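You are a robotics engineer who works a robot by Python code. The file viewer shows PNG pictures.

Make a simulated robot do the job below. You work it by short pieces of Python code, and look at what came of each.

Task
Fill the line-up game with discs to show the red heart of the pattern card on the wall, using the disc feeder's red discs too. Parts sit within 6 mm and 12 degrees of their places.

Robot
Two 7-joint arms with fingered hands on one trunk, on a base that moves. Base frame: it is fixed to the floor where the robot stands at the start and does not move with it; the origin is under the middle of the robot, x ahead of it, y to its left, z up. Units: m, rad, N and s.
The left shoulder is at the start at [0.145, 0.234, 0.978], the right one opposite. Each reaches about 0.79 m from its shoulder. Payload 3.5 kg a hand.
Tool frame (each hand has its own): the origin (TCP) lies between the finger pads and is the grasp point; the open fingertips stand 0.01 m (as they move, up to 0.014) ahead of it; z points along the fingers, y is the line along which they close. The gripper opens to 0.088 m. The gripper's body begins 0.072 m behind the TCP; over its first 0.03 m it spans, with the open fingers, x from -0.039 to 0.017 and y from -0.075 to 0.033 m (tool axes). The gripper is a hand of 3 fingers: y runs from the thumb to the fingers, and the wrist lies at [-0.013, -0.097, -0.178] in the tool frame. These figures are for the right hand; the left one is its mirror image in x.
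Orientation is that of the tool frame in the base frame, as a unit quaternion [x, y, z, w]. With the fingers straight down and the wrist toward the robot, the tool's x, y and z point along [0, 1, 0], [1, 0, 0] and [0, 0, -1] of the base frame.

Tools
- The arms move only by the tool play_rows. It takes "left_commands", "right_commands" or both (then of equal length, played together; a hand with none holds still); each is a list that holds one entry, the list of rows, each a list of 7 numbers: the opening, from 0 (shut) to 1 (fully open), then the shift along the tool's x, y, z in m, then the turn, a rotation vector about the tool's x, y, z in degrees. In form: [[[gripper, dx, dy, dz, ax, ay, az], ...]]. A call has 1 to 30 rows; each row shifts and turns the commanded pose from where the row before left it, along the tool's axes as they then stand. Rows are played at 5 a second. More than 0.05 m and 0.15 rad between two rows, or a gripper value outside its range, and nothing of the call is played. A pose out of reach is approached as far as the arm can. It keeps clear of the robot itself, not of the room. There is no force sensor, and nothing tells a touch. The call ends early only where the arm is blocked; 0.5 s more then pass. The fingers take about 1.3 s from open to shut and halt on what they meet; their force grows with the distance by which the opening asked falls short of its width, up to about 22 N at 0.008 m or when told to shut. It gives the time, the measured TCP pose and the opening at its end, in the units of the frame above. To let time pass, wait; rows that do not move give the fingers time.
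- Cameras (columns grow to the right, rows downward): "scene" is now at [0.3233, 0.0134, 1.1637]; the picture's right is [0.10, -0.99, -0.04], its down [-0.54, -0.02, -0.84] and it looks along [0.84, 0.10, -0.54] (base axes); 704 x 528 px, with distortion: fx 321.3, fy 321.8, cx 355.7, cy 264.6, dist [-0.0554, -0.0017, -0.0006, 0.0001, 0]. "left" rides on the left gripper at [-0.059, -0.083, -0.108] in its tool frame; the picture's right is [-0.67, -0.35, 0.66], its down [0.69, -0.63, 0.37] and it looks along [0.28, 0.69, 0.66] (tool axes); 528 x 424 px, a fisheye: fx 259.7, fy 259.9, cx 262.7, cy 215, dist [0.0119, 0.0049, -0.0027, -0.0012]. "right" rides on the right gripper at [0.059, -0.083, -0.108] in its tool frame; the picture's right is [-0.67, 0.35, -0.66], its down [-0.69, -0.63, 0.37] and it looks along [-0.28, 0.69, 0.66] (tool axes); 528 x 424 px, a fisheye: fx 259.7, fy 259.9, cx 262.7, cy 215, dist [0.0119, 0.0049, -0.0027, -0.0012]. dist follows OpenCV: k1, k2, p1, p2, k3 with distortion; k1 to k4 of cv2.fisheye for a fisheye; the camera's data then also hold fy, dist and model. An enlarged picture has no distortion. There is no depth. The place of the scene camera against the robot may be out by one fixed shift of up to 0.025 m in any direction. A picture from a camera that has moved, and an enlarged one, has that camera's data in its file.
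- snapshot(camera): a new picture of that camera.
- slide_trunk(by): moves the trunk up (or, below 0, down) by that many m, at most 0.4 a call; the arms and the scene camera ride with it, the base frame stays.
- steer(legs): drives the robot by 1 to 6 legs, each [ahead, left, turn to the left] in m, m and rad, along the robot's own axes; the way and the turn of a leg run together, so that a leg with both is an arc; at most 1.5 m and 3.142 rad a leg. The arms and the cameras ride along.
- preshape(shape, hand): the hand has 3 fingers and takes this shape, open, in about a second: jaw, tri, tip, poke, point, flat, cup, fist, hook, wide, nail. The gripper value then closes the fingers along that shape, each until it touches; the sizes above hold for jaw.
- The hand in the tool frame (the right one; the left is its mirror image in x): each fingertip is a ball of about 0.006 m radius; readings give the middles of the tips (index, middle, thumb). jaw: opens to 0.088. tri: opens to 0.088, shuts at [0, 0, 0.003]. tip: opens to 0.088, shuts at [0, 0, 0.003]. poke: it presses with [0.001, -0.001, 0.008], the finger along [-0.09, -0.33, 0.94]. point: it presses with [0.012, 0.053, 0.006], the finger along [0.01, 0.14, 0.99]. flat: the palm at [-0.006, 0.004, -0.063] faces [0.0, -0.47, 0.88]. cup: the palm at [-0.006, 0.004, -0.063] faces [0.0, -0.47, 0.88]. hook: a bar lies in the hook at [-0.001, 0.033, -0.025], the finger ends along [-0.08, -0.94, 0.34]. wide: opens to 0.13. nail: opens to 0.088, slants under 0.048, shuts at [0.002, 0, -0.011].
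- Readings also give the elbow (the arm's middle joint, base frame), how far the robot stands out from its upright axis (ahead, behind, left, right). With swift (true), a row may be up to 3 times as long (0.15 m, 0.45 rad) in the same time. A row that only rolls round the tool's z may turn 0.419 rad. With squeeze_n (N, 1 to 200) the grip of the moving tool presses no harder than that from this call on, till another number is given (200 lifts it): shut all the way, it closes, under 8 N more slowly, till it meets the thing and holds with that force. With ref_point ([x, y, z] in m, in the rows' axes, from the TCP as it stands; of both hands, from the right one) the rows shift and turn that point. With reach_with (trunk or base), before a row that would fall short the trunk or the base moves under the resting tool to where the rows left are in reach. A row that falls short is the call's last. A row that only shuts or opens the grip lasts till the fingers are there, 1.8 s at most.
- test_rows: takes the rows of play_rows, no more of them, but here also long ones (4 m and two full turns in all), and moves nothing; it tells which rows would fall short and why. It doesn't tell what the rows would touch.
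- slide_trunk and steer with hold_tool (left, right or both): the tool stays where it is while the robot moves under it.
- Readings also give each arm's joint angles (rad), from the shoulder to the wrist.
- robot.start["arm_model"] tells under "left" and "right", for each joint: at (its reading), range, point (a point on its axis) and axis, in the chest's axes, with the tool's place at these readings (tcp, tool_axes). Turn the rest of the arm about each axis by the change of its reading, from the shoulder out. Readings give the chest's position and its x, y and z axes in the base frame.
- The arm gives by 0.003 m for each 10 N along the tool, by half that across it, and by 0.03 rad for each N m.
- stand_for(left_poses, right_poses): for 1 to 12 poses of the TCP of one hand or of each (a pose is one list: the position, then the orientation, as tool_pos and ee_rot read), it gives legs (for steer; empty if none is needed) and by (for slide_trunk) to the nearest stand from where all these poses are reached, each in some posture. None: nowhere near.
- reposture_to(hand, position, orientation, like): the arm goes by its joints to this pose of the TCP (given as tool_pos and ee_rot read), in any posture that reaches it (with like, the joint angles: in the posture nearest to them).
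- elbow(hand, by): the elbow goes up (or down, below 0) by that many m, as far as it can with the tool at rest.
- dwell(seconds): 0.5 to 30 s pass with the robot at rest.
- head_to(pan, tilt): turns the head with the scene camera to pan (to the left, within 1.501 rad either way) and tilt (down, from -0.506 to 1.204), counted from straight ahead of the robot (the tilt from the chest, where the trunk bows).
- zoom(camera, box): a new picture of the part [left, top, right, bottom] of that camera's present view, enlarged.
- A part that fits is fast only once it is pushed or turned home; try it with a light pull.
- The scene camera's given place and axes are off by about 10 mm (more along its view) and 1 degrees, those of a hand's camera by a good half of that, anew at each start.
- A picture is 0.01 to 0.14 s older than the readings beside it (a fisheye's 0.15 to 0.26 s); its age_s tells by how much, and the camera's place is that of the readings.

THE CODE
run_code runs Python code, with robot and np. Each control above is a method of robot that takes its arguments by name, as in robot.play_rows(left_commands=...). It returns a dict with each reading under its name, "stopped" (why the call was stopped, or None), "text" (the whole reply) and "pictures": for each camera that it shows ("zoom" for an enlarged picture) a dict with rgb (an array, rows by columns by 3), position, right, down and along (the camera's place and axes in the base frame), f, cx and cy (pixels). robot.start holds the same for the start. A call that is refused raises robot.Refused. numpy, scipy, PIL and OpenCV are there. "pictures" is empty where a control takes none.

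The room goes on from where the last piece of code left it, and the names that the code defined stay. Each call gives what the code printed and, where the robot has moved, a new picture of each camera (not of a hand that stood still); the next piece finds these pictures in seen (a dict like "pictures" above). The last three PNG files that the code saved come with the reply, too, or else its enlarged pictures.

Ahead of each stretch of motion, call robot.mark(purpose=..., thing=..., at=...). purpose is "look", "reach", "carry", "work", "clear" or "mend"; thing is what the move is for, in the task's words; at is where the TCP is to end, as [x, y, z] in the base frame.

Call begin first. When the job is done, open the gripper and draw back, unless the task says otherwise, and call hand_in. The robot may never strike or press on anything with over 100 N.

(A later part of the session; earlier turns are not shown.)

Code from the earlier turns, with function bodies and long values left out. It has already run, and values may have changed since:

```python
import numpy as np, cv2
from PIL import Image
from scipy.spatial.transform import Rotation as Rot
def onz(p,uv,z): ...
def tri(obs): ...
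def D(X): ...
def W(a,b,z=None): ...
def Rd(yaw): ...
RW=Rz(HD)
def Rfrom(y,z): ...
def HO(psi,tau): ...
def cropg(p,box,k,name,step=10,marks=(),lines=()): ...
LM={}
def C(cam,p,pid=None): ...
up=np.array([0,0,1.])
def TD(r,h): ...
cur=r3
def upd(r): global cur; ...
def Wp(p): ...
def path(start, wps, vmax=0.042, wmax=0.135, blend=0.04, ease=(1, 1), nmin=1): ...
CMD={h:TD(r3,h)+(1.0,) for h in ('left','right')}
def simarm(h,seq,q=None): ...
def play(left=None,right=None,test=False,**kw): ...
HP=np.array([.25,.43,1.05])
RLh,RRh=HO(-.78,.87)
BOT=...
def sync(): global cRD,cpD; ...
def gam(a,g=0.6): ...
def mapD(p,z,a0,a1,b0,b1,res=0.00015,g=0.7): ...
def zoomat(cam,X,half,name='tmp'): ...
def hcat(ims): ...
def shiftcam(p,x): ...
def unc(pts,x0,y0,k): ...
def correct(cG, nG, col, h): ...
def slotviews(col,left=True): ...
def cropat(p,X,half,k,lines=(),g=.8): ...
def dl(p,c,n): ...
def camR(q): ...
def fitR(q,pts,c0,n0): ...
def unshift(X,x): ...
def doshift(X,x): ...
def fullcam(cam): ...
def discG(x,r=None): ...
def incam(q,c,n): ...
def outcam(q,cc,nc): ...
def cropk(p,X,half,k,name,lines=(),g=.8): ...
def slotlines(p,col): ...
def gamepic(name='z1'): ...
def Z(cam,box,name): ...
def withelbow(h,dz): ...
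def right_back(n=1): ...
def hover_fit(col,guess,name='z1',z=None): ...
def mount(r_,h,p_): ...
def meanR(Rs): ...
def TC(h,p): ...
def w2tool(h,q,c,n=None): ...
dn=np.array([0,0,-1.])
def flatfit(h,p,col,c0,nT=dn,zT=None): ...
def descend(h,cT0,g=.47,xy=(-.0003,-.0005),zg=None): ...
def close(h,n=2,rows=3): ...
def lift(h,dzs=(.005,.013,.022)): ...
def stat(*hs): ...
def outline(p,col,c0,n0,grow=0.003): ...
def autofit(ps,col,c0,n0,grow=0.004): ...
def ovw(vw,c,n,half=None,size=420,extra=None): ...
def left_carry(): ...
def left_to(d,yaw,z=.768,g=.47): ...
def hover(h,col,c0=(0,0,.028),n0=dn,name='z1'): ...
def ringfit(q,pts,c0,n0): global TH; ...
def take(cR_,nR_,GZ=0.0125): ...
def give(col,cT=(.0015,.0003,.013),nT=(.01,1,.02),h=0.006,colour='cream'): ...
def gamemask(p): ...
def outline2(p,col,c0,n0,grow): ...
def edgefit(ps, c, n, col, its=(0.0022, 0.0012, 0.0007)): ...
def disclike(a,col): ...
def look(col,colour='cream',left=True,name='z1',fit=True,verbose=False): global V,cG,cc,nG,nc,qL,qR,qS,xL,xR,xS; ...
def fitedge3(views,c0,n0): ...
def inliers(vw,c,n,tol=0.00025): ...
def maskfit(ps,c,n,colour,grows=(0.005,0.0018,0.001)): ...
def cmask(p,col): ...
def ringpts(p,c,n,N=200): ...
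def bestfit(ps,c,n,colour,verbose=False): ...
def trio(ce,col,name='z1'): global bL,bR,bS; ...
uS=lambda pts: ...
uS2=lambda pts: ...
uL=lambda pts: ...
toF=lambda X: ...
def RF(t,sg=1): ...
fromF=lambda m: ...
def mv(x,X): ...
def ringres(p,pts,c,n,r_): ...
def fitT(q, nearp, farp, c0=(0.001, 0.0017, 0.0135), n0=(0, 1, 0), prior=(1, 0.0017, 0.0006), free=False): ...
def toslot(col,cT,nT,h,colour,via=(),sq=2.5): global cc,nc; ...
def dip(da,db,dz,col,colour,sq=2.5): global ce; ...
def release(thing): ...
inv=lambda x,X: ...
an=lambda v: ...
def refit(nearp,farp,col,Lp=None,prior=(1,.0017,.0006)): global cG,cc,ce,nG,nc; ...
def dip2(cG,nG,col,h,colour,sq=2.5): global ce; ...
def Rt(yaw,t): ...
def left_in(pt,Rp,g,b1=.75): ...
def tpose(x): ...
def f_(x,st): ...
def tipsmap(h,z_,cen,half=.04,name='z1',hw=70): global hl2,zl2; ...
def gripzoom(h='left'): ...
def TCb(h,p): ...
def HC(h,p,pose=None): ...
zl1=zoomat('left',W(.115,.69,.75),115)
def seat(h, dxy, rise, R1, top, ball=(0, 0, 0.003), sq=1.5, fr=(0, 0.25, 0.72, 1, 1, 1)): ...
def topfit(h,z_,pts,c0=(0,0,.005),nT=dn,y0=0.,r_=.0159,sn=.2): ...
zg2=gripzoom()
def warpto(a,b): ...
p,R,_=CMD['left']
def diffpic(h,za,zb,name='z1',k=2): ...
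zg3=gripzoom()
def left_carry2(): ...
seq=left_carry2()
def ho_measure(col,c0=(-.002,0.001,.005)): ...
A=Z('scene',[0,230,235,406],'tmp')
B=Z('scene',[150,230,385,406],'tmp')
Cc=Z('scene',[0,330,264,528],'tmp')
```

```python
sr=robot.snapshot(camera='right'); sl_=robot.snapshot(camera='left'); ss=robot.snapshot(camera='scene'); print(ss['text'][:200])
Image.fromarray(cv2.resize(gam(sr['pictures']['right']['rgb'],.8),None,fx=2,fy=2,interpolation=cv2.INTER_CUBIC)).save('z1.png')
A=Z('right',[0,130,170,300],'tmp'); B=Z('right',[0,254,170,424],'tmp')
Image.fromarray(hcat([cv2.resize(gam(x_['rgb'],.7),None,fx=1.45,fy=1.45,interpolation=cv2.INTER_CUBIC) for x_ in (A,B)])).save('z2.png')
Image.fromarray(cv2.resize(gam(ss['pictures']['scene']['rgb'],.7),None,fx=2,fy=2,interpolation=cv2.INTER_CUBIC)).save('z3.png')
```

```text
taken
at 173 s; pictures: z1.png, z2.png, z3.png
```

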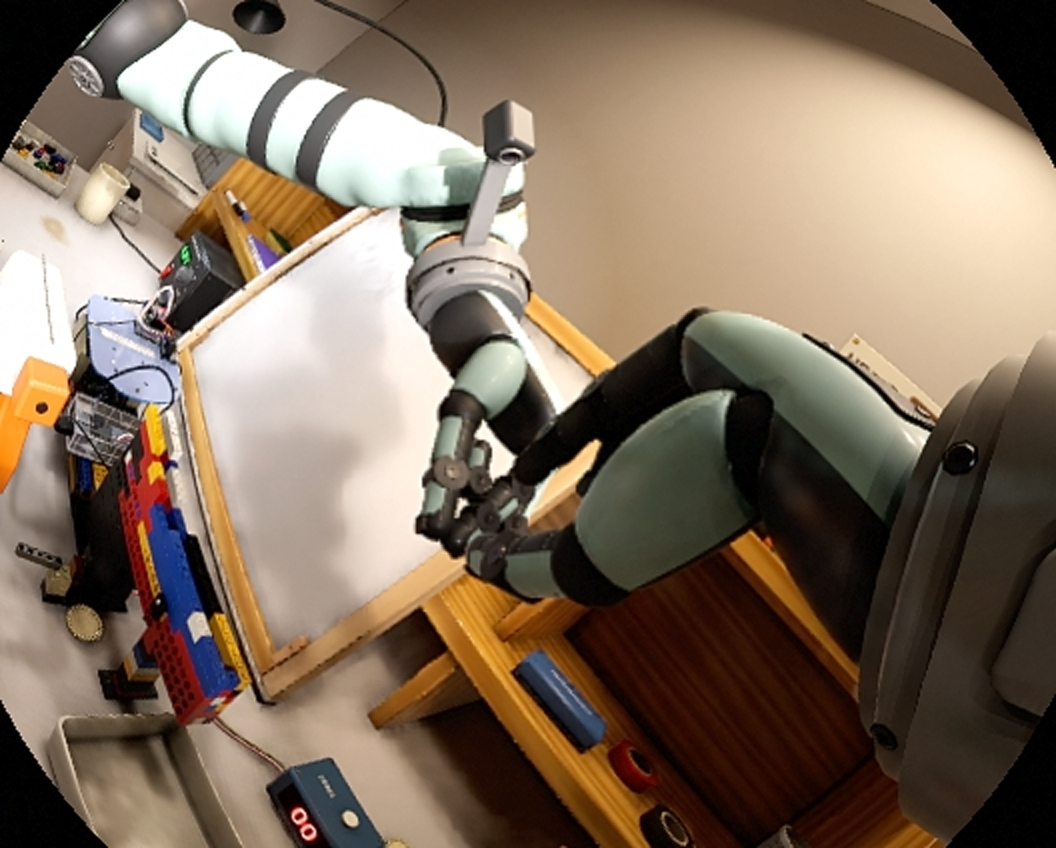

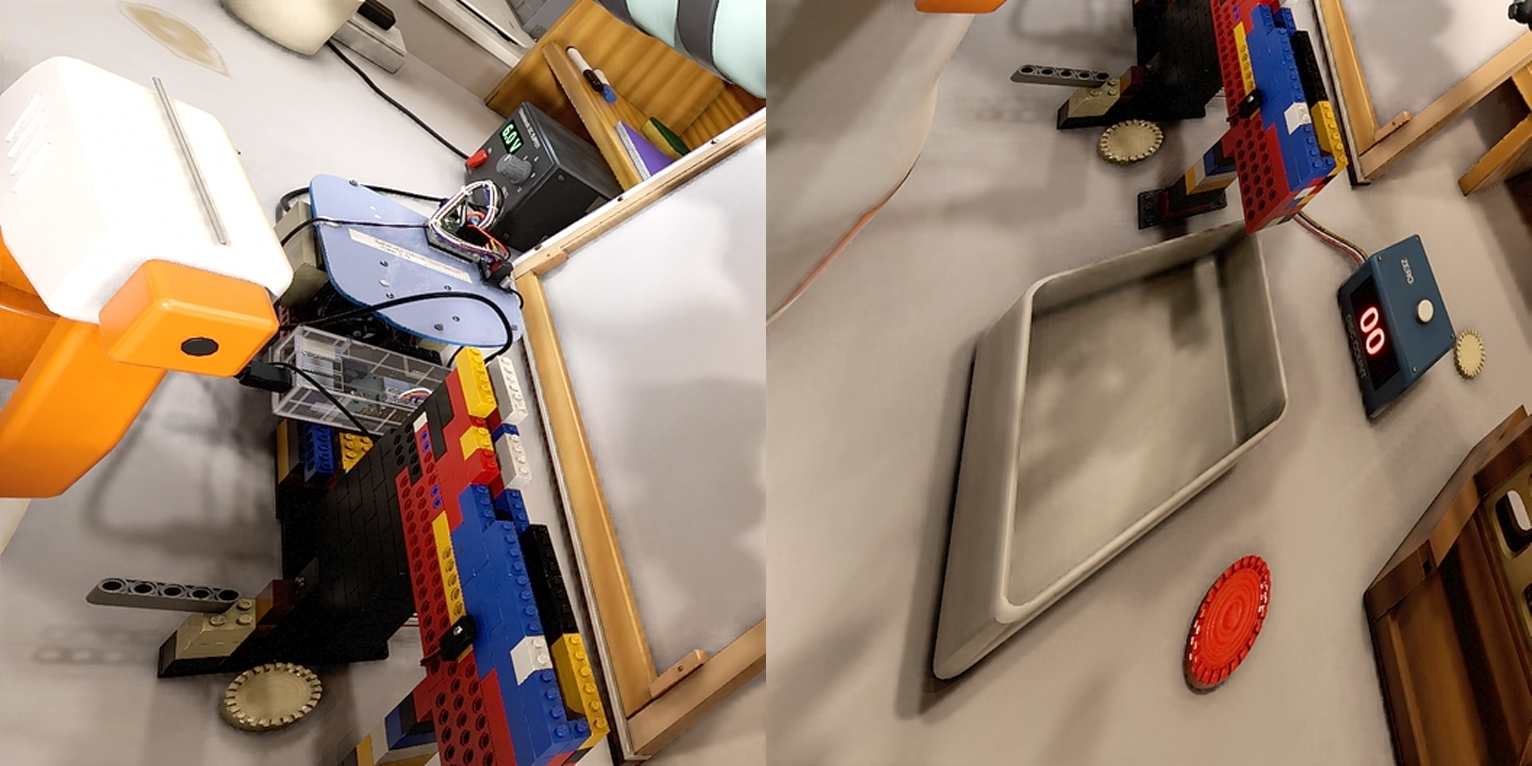

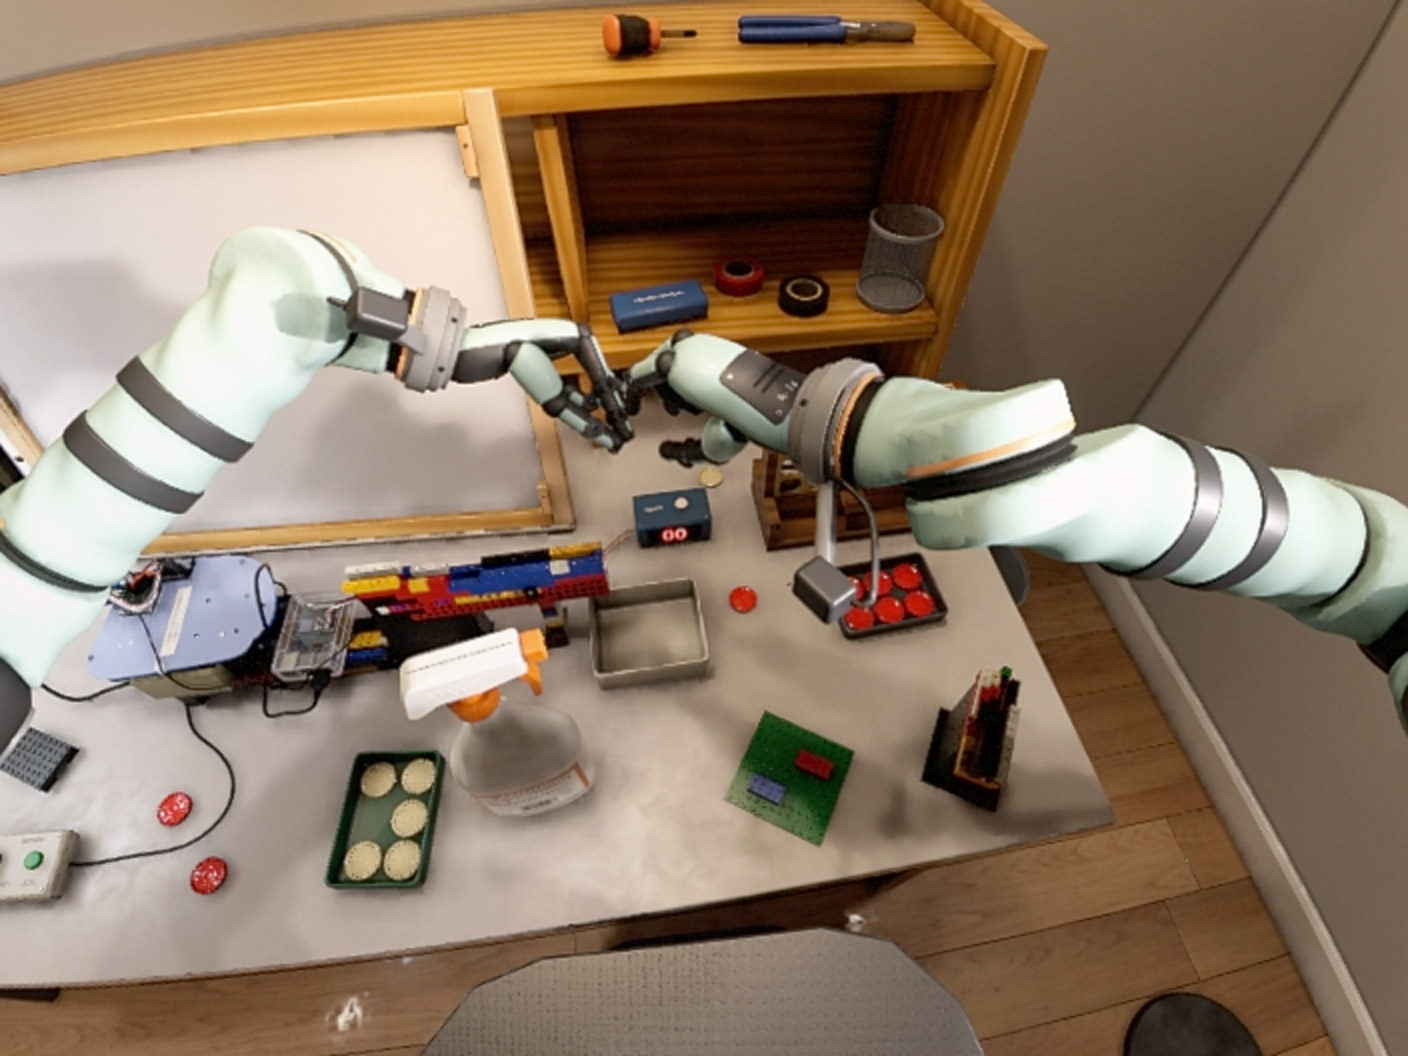

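```python
zd1=Z('right',[0,270,84,354],'tmp'); hd=HC('right',zd1)
Image.fromarray(cv2.resize(gam(zd1['rgb'],.6),None,fx=2,fy=2,interpolation=cv2.INTER_CUBIC)).save('z1.png')
print(D(hd['position']), D(onz(hd,(265,260),.745)))
zd2=Z('right',[0,220,200,420],'tmp'); hd2=HC('right',zd2)
Image.fromarray(mapD(hd2,.742,.14,.36,.42,.68,res=.00025,g=.6)).save('z2.png')
print(BOT, LM.keys() if isinstance(LM,dict) else None)
```

```text
[0.0835 0.3466 1.1071] [0.2509 0.428  0.745 ]
[(array([0.122, 0.545, 0.76 ]), array([0.122, 0.545, 0.86 ]), 0.05), (array([0.12, 0.54, 0.86]), array([0.12, 0.54, 0.98]), 0.025), (array([0.111, 0.565, 0.99 ]), array([0.125, 0.495, 1.   ]), 0.022)] dict_keys(['cr9', 'red7', 'btn', 'sBL', 'sBR', 'sFR', 'sFL', 'c1', 'c2', 'c3', 'c4', 't1', 't2', 't3', 't4', 't5', 't6', 'gb0', 'gb1', 'gb2', 'gb3', 'gb4', 'gb5', 'gf0', 'gf1', 'gf2', 'gf3', 'gf4', 'gf5', 'c5', 'c6', 'red1', 'cr1', 'red2', 'cr2'])
at 173 s; pictures: z1.png, z2.png
```

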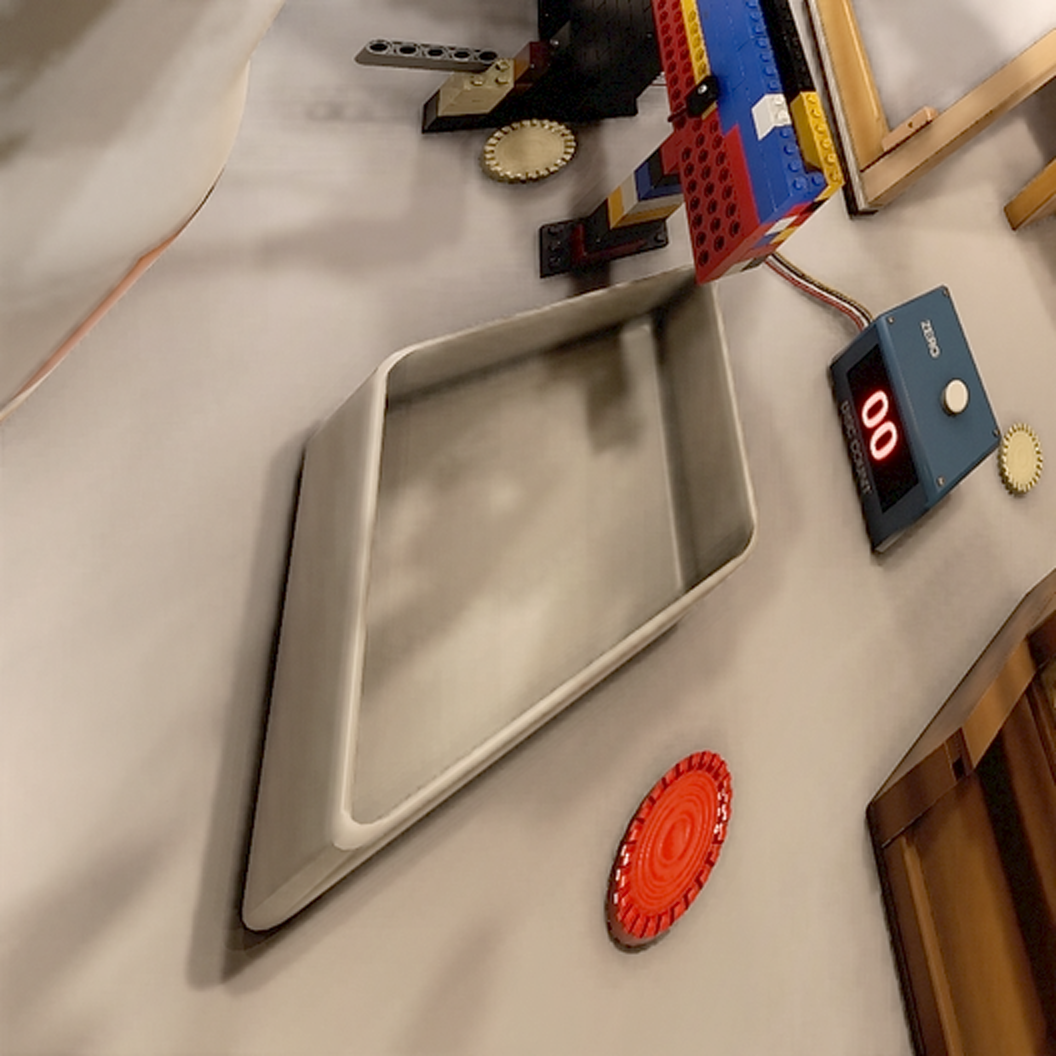

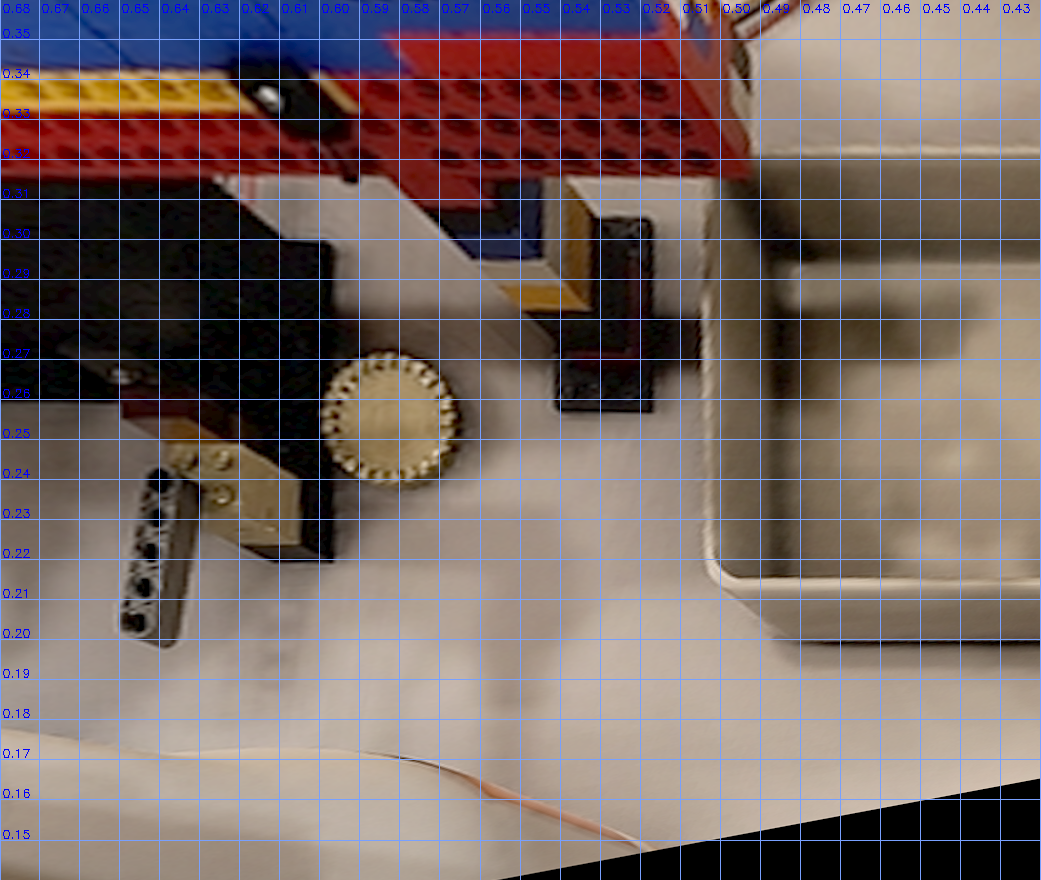

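```python
sA=C('scene',Z('scene',[0,230,235,406],'tmp')); sB=C('scene',Z('scene',[150,230,385,406],'tmp'))
rA=HC('right',Z('right',[0,130,170,300],'tmp')); rB=hd
for nm,ps_,s_,pr_,r_ in (('chute bottom front right',sB,(800,333),rB,(700,281)),('chute top back right',sB,(779,204),rB,(842,182)),('chute white brick',sB,(677,262),rB,(770,112)),('sensor',sB,(603,330),rB,(703,88)),('pillar plate front right',sB,(697,460),rB,(541,277)),('grey tray front left',sB,(765,525),rB,(385,368)),('grey front right',sB,(1040,492),rB,(343,838)),('grey back right',sB,(1003,296),rB,(754,535)),
    ('case front left',sA,(740,500),rA,(281,330)),('case front right',sA,(897,480),rA,(272,411)),('plug',sA,(852,522),rA,(268,376)),('chute left front top',sA,(908,305),rA,(458,349))):
    k=2 if pr_ is rB else 1.45
    X_,e=tri([(ps_,unc([s_],0,0,1.7)[0]),(pr_,unc([r_],0,0,k)[0])]); print(nm,np.round(D(X_),3),e)
# beam and tan brick: right camera against the left camera's picture from the tray
Image.fromarray(hcat([cropg(dict(rgb=gam(zl1['rgb'],.6)),(0,0,264,264),3,None),cropg(dict(rgb=gam(zd1['rgb'],.6)),(165,0,345,110),4,None)])).save('z1.png')
```

```text
chute bottom front right [0.262 0.459 0.827] [0.0002, 0.0002]
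chute top back right [0.285 0.459 0.883] [0.0008, 0.0008]
chute white brick [0.265 0.498 0.881] [0.0014, 0.0014]
sensor [0.258 0.53  0.855] [0.0, 0.0]
pillar plate front right [0.255 0.515 0.747] [0.0003, 0.0003]
grey tray front left [0.202 0.482 0.782] [0.0013, 0.0013]
grey front right [0.194 0.374 0.798] [0.0009, 0.0009]
grey back right [0.283 0.376 0.801] [0.0001, 0.0001]
case front left [0.243 0.799 0.793] [0.0036, 0.0036]
case front right [0.245 0.738 0.782] [0.0058, 0.0058]
plug [0.231 0.751 0.791] [0.0017, 0.0017]
chute left front top [0.267 0.69  0.888] [0.0041, 0.0041]
at 173 s; pictures: z1.png
```

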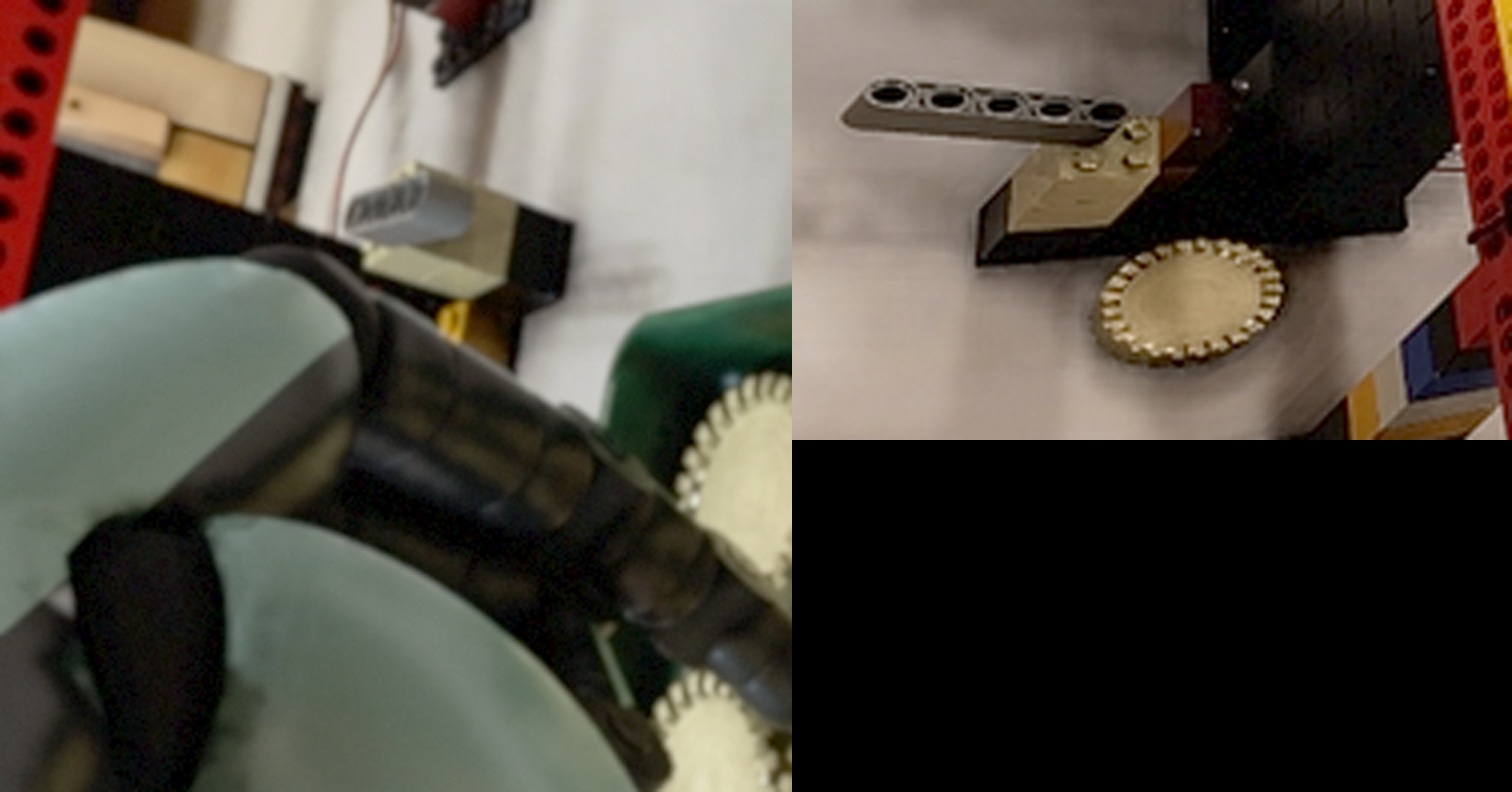

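```python
TG=np.array([.1019,.6816,0]); ex=np.array([.996,-.087,0]); ey=np.array([.087,.996,0]); YT=-.087
c4=np.array([.0995,.665,0])
print('right tips in left frame',[RLh.T@(CMD['right'][0]+CMD['right'][1]@np.array(t_)-HP) for t_ in cur['right_fingertips']])
Rj=Rd(YT-np.pi/2)
def left_in(pt,Rp,g,g0=None,b1=.72):
    yaw=np.arctan2(Rp[1,1],Rp[0,1]); g0=g if g0 is None else g0
    return [(p,R,g) for p,R,_ in path(CMD['left'],[((.25,.66,1.06),HO(-.6,.3)[0],g),((.16,b1,.94),Rd(-.4+yaw*.55),g),(pt+np.array([.005,.008,.05]),Rp,g),(pt,Rp,g)])]
sync(); seq=left_in(c4+up*.775,Rj,0); q=simarm('left',seq)
for yaw,P_ in ((-1.66,(.0995,.665,.755)),(-1.66,(.102,.682,.753)),(-2.05,(.154,.711,.766)),(-1.66,(.137,.66,.756)),(-1.66,(.065,.667,.756)),(-1.66,(.069,.703,.756))):
    print(yaw,P_,end=' '); simarm('left',path(seq[-1],[(np.array(P_),Rd(yaw),.4)]),q)
```

```text
right tips in left frame [array([-0.0451, -0.    , -0.009 ]), array([-0.0877,  0.0078,  0.0105]), array([-0.0461, -0.0002,  0.0264])]
left 18 rows; bottle 0.059 margin 0.45 err 0.0000 |q6| 1.27 dq 0.18 [ 0.08  0.93 -0.42  1.91  1.82 -1.39 -0.81] elbow [-0.12  0.9   1.  ]
-1.66 (0.0995, 0.665, 0.755) left 1 rows; bottle 0.059 margin 0.66 err 0.0000 |q6| 1.38 dq 0.06 [ 0.08  0.88 -0.43  1.85  1.79 -1.38 -0.87] elbow [-0.13  0.89  0.99]
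-1.66 (0.102, 0.682, 0.753) left 2 rows; bottle 0.067 margin 0.65 err 0.0000 |q6| 1.39 dq 0.05 [ 0.07  0.9  -0.41  1.82  1.83 -1.39 -0.92] elbow [-0.13  0.9   1.  ]
-2.05 (0.154, 0.711, 0.766) left 5 rows; bottle 0.062 margin 0.63 err 0.0000 |q6| 1.42 dq 0.12 [ 0.36  0.91 -0.52  1.53  2.13 -1.74 -1.18] elbow [-0.05  0.89  1.01]
-1.66 (0.137, 0.66, 0.756) left 3 rows; bottle 0.051 margin 0.64 err 0.0002 |q6| 1.40 dq 0.10 [ 0.2   0.85 -0.46  1.74  1.83 -1.42 -0.87] elbow [-0.09  0.88  0.99]
-1.66 (0.065, 0.667, 0.756) left 2 rows; bottle 0.064 margin 0.56 err 0.0000 |q6| 1.34 dq 0.06 [-0.03  0.91 -0.41  1.96  1.75 -1.34 -0.87] elbow [-0.15  0.9   1.  ]
-1.66 (0.069, 0.703, 0.756) left 3 rows; bottle 0.068 margin 0.60 err 0.0002 |q6| 1.36 dq 0.09 [-0.06  0.96 -0.35  1.9   1.85 -1.36 -0.98] elbow [-0.16  0.91  1.01]
at 173 s; pictures: none, as the robot has not moved
```

```python
robot.mark(purpose="reach", thing="cream disc in the green tray", at=Wp(c4+up*.756))
o=upd(robot.preshape(shape='jaw',hand='left')); print(o['stopped'],cur['left_fingertips'],TD(cur,'left')[0]-CMD['left'][0])
zj0=[zoomat(c_,W(*(HP-RLh[:,2]*.03)),hf) for c_,hf in (('right',90),('scene',60))]
seq=left_in(c4+up*.772,Rj,.01); play(left=seq,squeeze_n=2)
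print(cur['left_fingertips'])
zl1=zoomat('left',W(.10,.68,.75),110); hl1=HC('left',zl1)
Image.fromarray(hcat([mapD(hl1,.748,.035,.18,.63,.745,res=.0002,g=.55),cropg(dict(rgb=gam(zl1['rgb'],.55)),(0,0,528,528),1.5,None)])).save('z1.png')
zS1=zoomat('scene',W(.10,.68,.77),50); Image.fromarray(cropg(dict(rgb=gam(zS1['rgb'],.6)),(0,0,704,525),1.5,None)).save('z2.png')
```

```text
None [[-0.0049, 0.0468, 0.0025], [0.0094, 0.0474, 0.0028], [-0.0001, -0.0457, 0.003]] [ 0.002  -0.0023  0.0006]
left t=179.3 [0.1001 0.6662 0.7745] err [0.6 1.2 2.5] open 0.0 tips [-0.0057, -0.0003, 0.0032] [0.001, -0.007, 0.0029] q [ 0.09  0.92 -0.42  1.9   1.82 -1.4  -0.82]
[[-0.0057, -0.0003, 0.0032], [0.0092, 0.0024, 0.0033], [0.001, -0.007, 0.0029]]
at 181 s; pictures: scene, left, z1.png, z2.png
```

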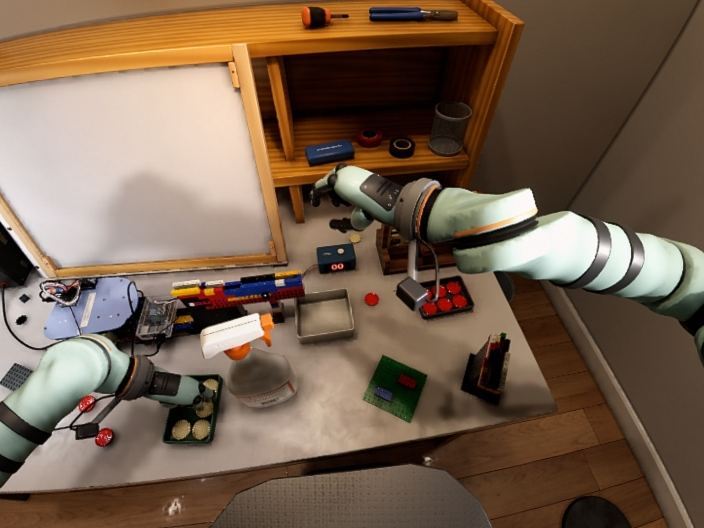

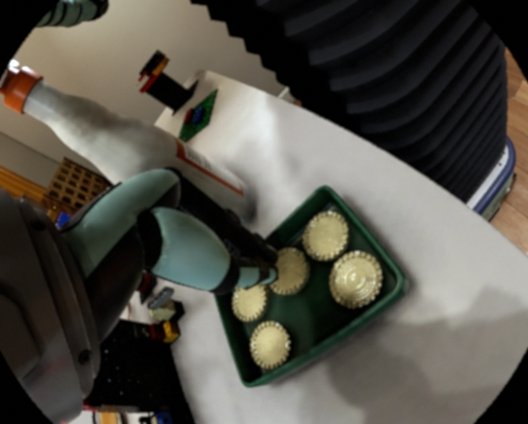

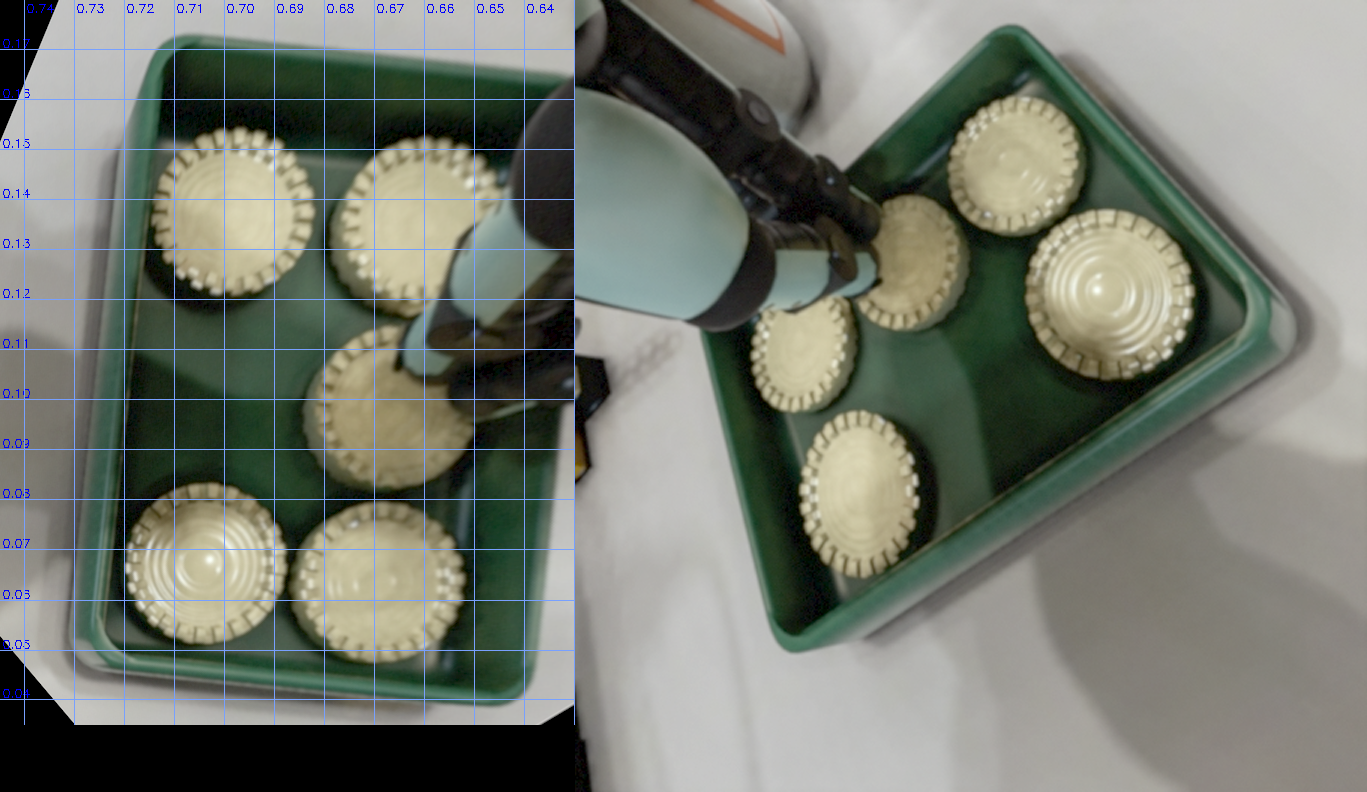

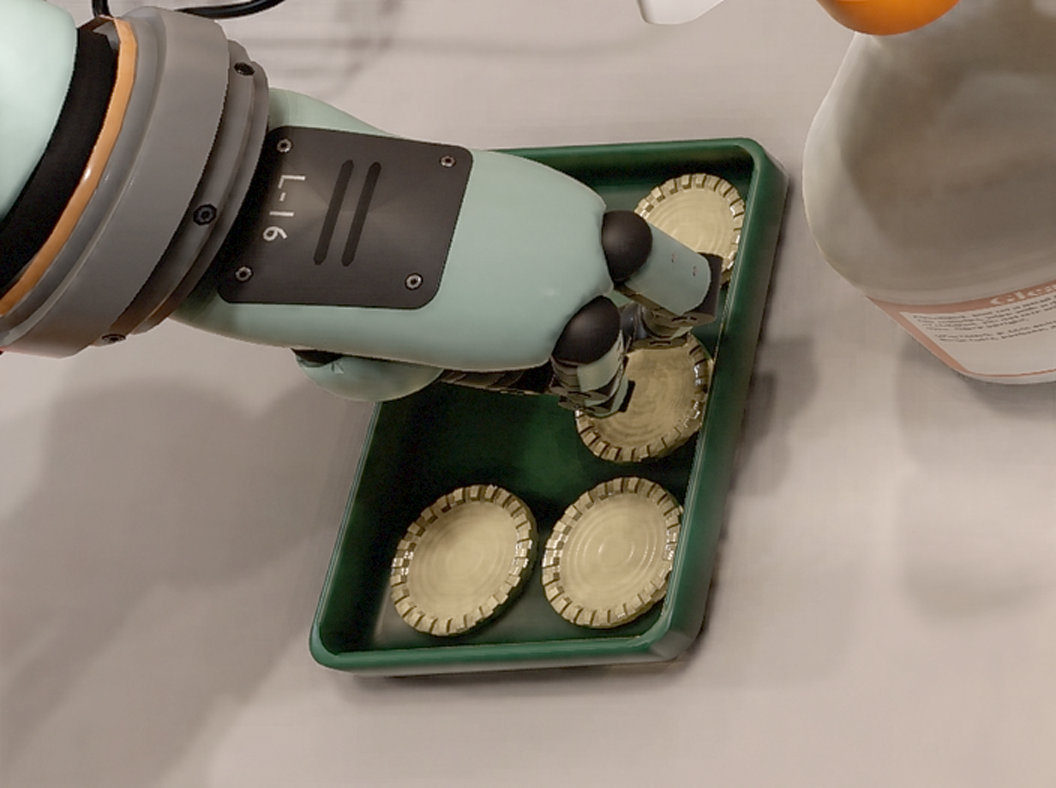

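```python
def drag(h,c0,c1,z,R,g=None,cl=(.0015,-.0017,0),thing="cream disc"):
    g=CMD[h][2] if g is None else g
    c0=np.array([c0[0],c0[1],z]); c1=np.array([c1[0],c1[1],z]); o=R@np.array(cl); d=(c1-c0)/np.linalg.norm(c1-c0)
    p0=c0-o+d*.0008; p1=c1-o+d*.001
    robot.mark(purpose="work", thing=thing+", slid to where the fingers fit round it", at=Wp(p1))
    s1=path(CMD[h],[(p0+up*.007,R,g),(p0,R,g)],vmax=.01,blend=.003)
    s2=path((p0,R,g),[(p1,R,g)],vmax=.011)
    play(**{h:s1+s2})
drag('left',(.099,.6645),(.1012,.6815),.7565,Rj)
def traypic(name='z1'):
    global zl1,hl1
    zl1=zoomat('left',W(.10,.68,.75),110); hl1=HC('left',zl1)
    A=mapD(hl1,.748,.035,.18,.63,.745,res=.0002,g=.55); p0,R0,_=CMD['left']
    for t_ in cur['left_fingertips']:
        X=p0+R0@np.array(t_); cv2.circle(A,(int((.745-X[1])/.0002),int((.18-X[0])/.0002)),32,(0,255,255),1)
    Image.fromarray(hcat([A,cropg(dict(rgb=gam(zoomat('scene',W(.10,.68,.76),44)['rgb'],.6)),(100,0,600,525),1.4,None)])).save(name+'.png')
traypic()
```

```text
left t=183.2 [0.0991 0.6797 0.7601] err [-0.6 -1.2  3.6] open 0.0 tips [-0.0049, 0.0013, 0.003] [0.001, -0.0048, 0.002] q [ 0.06  0.91 -0.39  1.84  1.84 -1.41 -0.89]
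at 184 s; pictures: scene, left, z1.png
```

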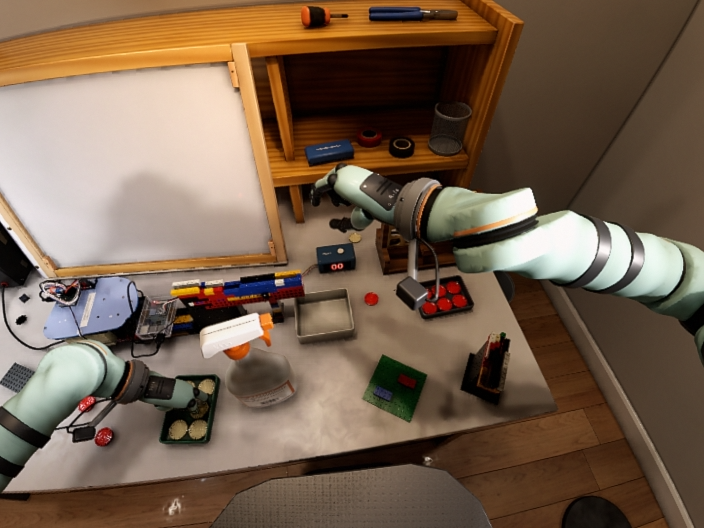

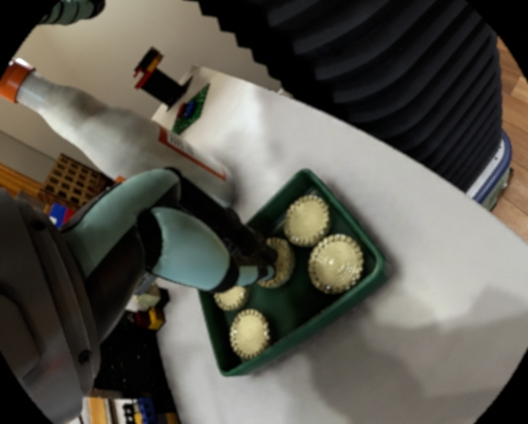

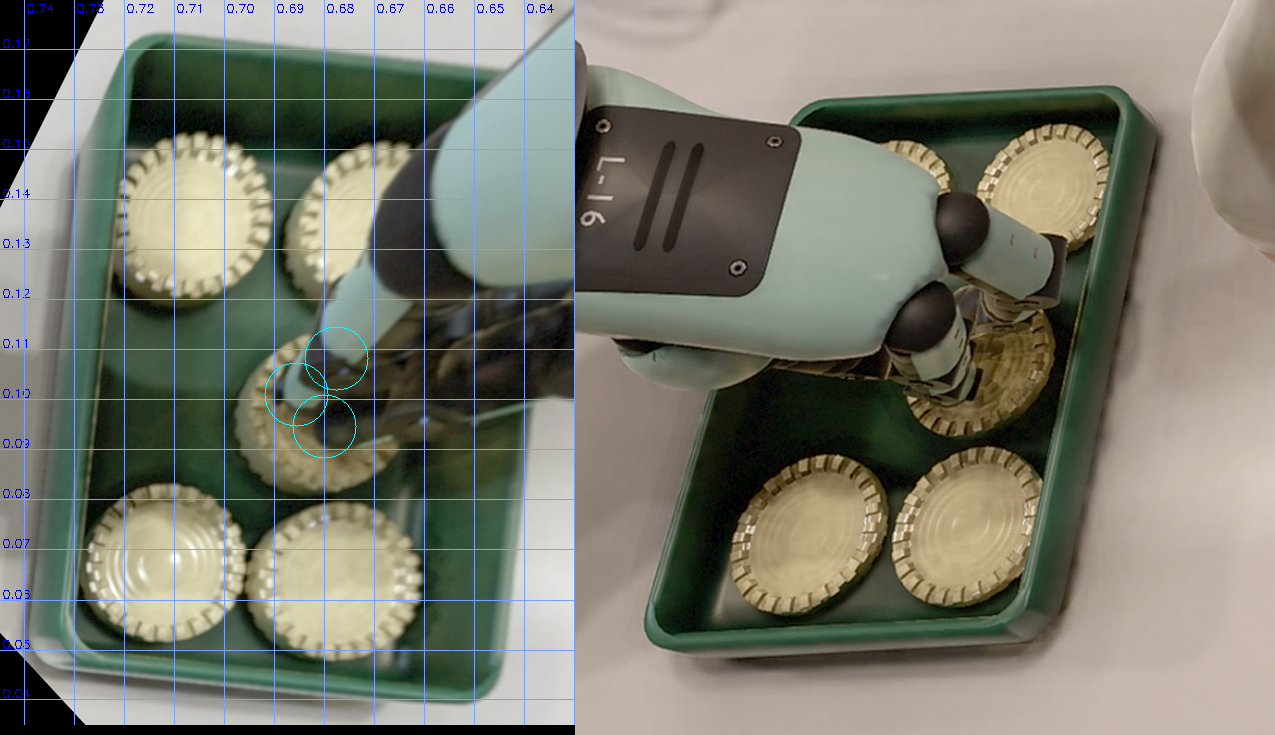

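```python
p,R,g=CMD['left']; d=np.array([.003,.0125,0])
play(left=[(p+up*.0013,R,g),(p+d*.3+up*.0015,R,g),(p+d*.7+up*.0017,R,g),(p+d+up*.0018,R,g)])
print(cur['left_fingertips']); traypic()
```

```text
left t=184.8 [0.1021 0.6931 0.7605] err [-0.6 -0.3  2.2] open 0.0 tips [-0.0049, 0.0013, 0.003] [0.0017, -0.0044, 0.003] q [ 0.06  0.92 -0.38  1.82  1.87 -1.42 -0.92]
[[-0.0049, 0.0013, 0.003], [0.0088, 0.0027, 0.003], [0.0017, -0.0044, 0.003]]
at 186 s; pictures: scene, left, z1.png
```

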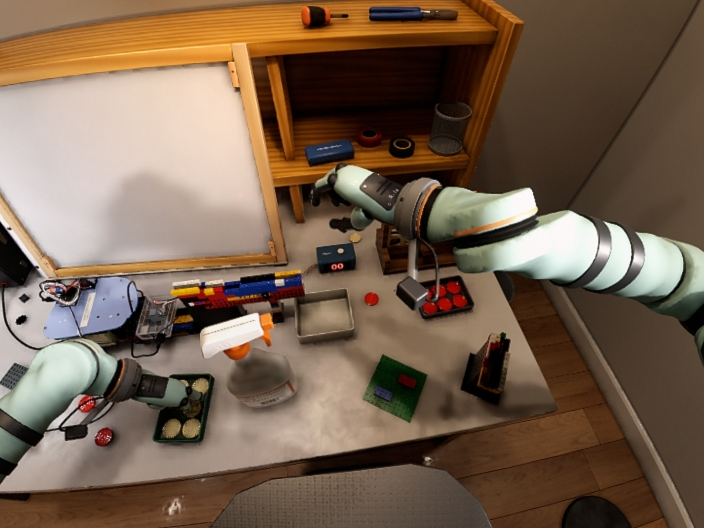

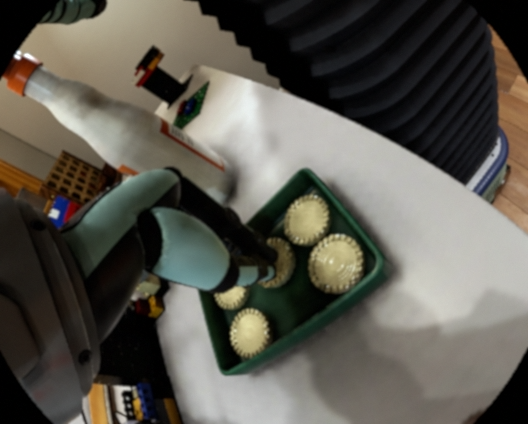

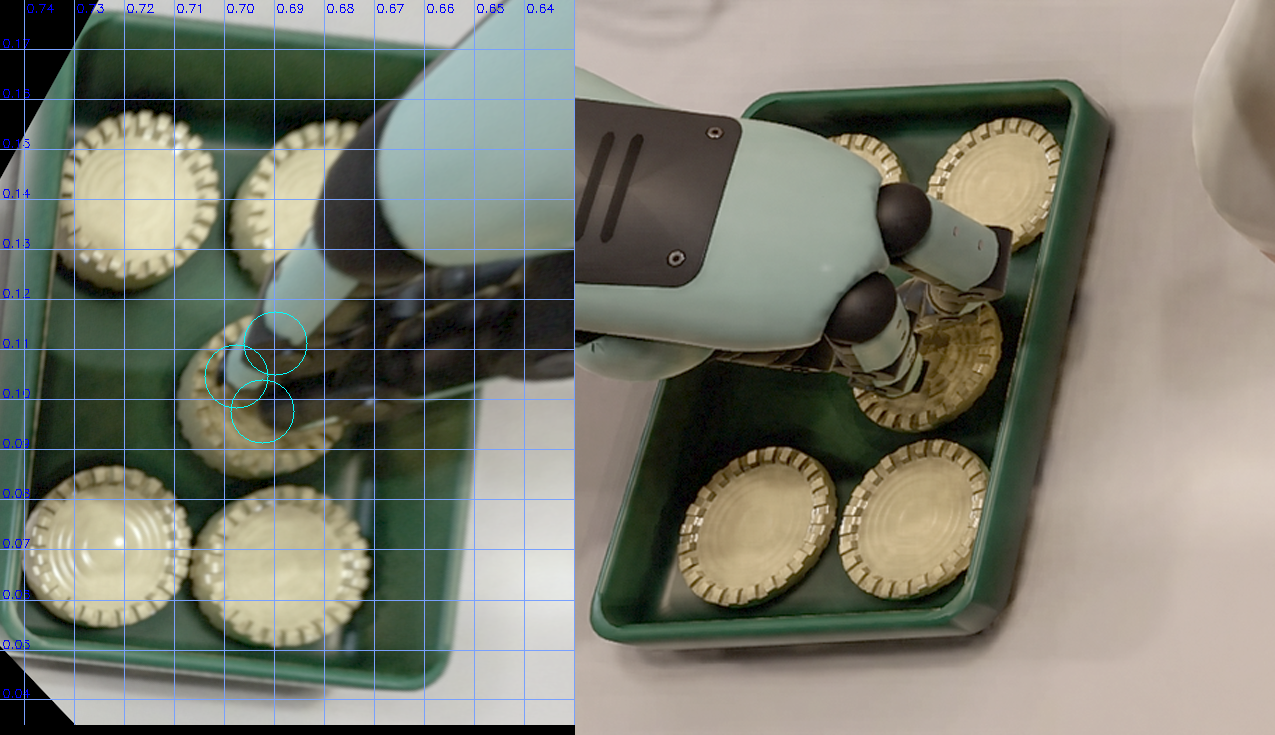

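```python
def jawpose(Pt,Pf,xoff=0.):
    # pose and opening that put the thumb's ball at Pt and the middle between the fingers' balls at Pf
    v=np.array(Pf)-np.array(Pt); s_=np.linalg.norm(v); y=v/s_; R=Rfrom(y,dn-y*(y@dn))
    return (np.array(Pt)+np.array(Pf))/2-R@np.array([xoff,0,.003]),R,float(np.clip((s_/2-.0064)/.0435,0,1))
def brace(h,wall,d,c0,dist,who,zD,zB,s0=.004,n=3,thing="cream disc"):
    d=np.array(d,float); B=np.array([wall[0],wall[1],zB])+d*(.008 if who=='thumb' else .010); D0=np.array([c0[0],c0[1],zD])+d*s0
    xo=.001 if h=='left' else -.001
    P=lambda Dk,dz=0:jawpose(*((Dk+up*dz,B+up*dz) if who=='thumb' else (B+up*dz,Dk+up*dz)),xo)
    robot.mark(purpose="work", thing=thing+", slid to where the fingers fit round it, the tray held by its wall", at=Wp(P(D0+d*dist)[0]))
    g0=P(D0)[2]
    s1=[(p,R,g0) for p,R,_ in path(CMD[h],[P(D0,.005),P(D0)],vmax=.008,wmax=.08,blend=.002)]
    s2=[P(D0+d*dist*k/n) for k in range(1,n+1)]
    return s1+s2
p,R,g=CMD['left']
wall=np.array([.1015,.690,0])-ey*.027
CMD0=CMD['left']; CMD['left']=(p+up*.004,R,g); seq=[CMD['left']]+brace('left',wall,ey,(.1015,.690),.0135,'thumb',.755,.7585); CMD['left']=CMD0
print([(np.round(s_[0],4),round(s_[2],2)) for s_ in seq])
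play(left=seq,squeeze_n=5)
print(cur['left_fingertips']); traypic()
```

```text
[(array([0.1027, 0.6934, 0.7623]), 0.01), (array([0.1024, 0.6923, 0.7626]), 0.12), (array([0.1014, 0.6887, 0.7634]), 0.12), (array([0.1002, 0.6843, 0.7644]), 0.12), (array([0.0999, 0.6831, 0.7614]), 0.12), (array([0.0999, 0.6831, 0.7597]), 0.12), (array([0.1001, 0.6852, 0.7597]), 0.17), (array([0.1003, 0.6874, 0.7597]), 0.22), (array([0.1005, 0.6896, 0.7597]), 0.27)]
left t=188.6 [0.1015 0.6894 0.7623] err [ 1.  -0.3  2.6] open 0.0256 tips [-0.005, 0.0174, 0.0034] [0.0005, -0.0212, 0.0023] q [ 0.04  0.91 -0.34  1.78  1.98 -1.41 -1.03]
[[-0.005, 0.0174, 0.0034], [0.0095, 0.0189, 0.0027], [0.0005, -0.0212, 0.0023]]
at 189 s; pictures: scene, left, z1.png
```

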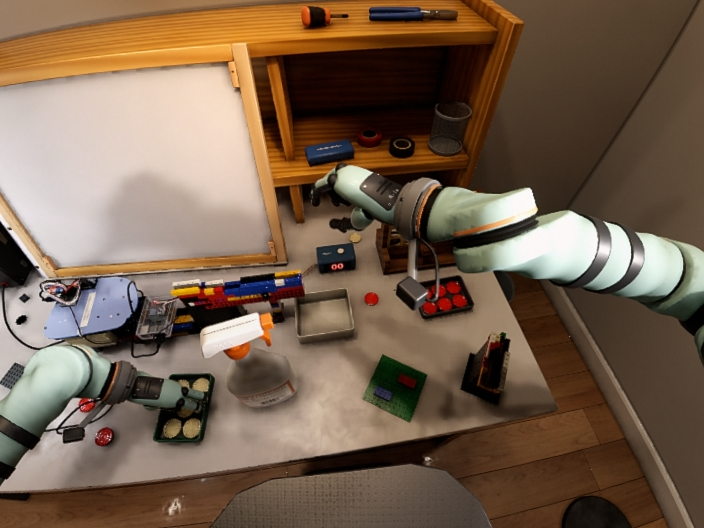

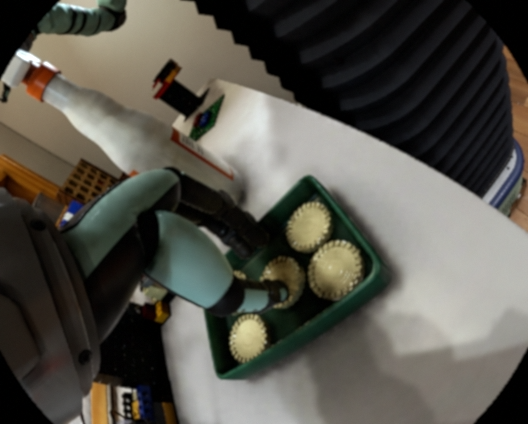

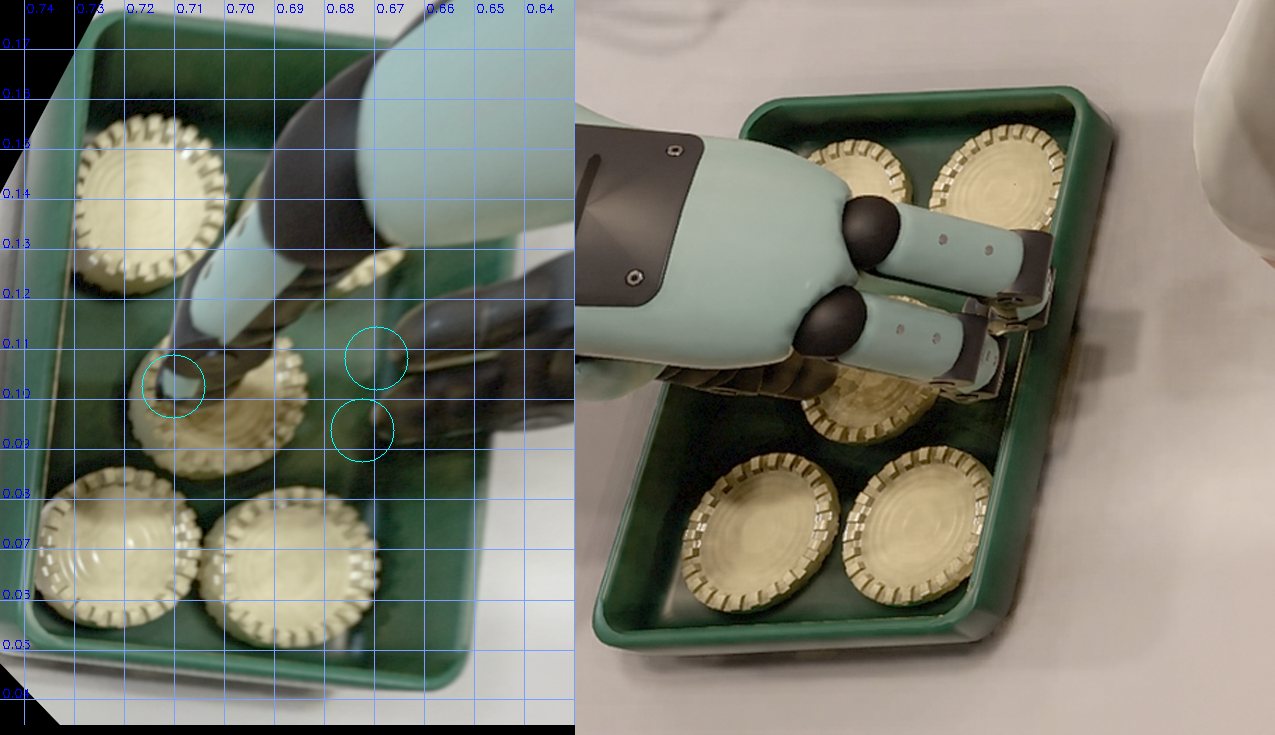

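```python
JC={'left':np.array([.0015,-.0004,0]),'right':np.array([-.0015,.0006,0])}
def around(h,c,R,z,g=.42):
    p0,R0,g0=CMD[h]; pg=np.array([c[0],c[1],z])-R@JC[h]; top=max(p0[2]+.002,z+.008)
    Rm=Rot.from_matrix([R0,R]).mean().as_matrix()
    return [(p0+up*.0035,R0,g0),(np.array([*((p0+pg)/2)[:2],top+.001]),Rm,g),(np.array([*pg[:2],top]),R,g),(pg+up*.0045,R,g),(pg+up*.0015,R,g),(pg,R,g)]
robot.mark(purpose="reach", thing="cream disc in the green tray", at=Wp((.1015,.699,.754)))
play(left=around('left',(.1015,.699),Rj,.7540))
print(cur['left_fingertips']); traypic()
```

```text
left t=190.7 [0.0995 0.7002 0.7553] err [-0.5  1.5  1.3] open 0.0366 tips [-0.0049, 0.024, 0.004] [0.0002, -0.025, 0.0027] q [ 0.05  0.93 -0.38  1.8   1.88 -1.4  -0.96]
[[-0.0049, 0.024, 0.004], [0.0092, 0.0244, 0.0032], [0.0002, -0.025, 0.0027]]
at 191 s; pictures: scene, left, z1.png
```

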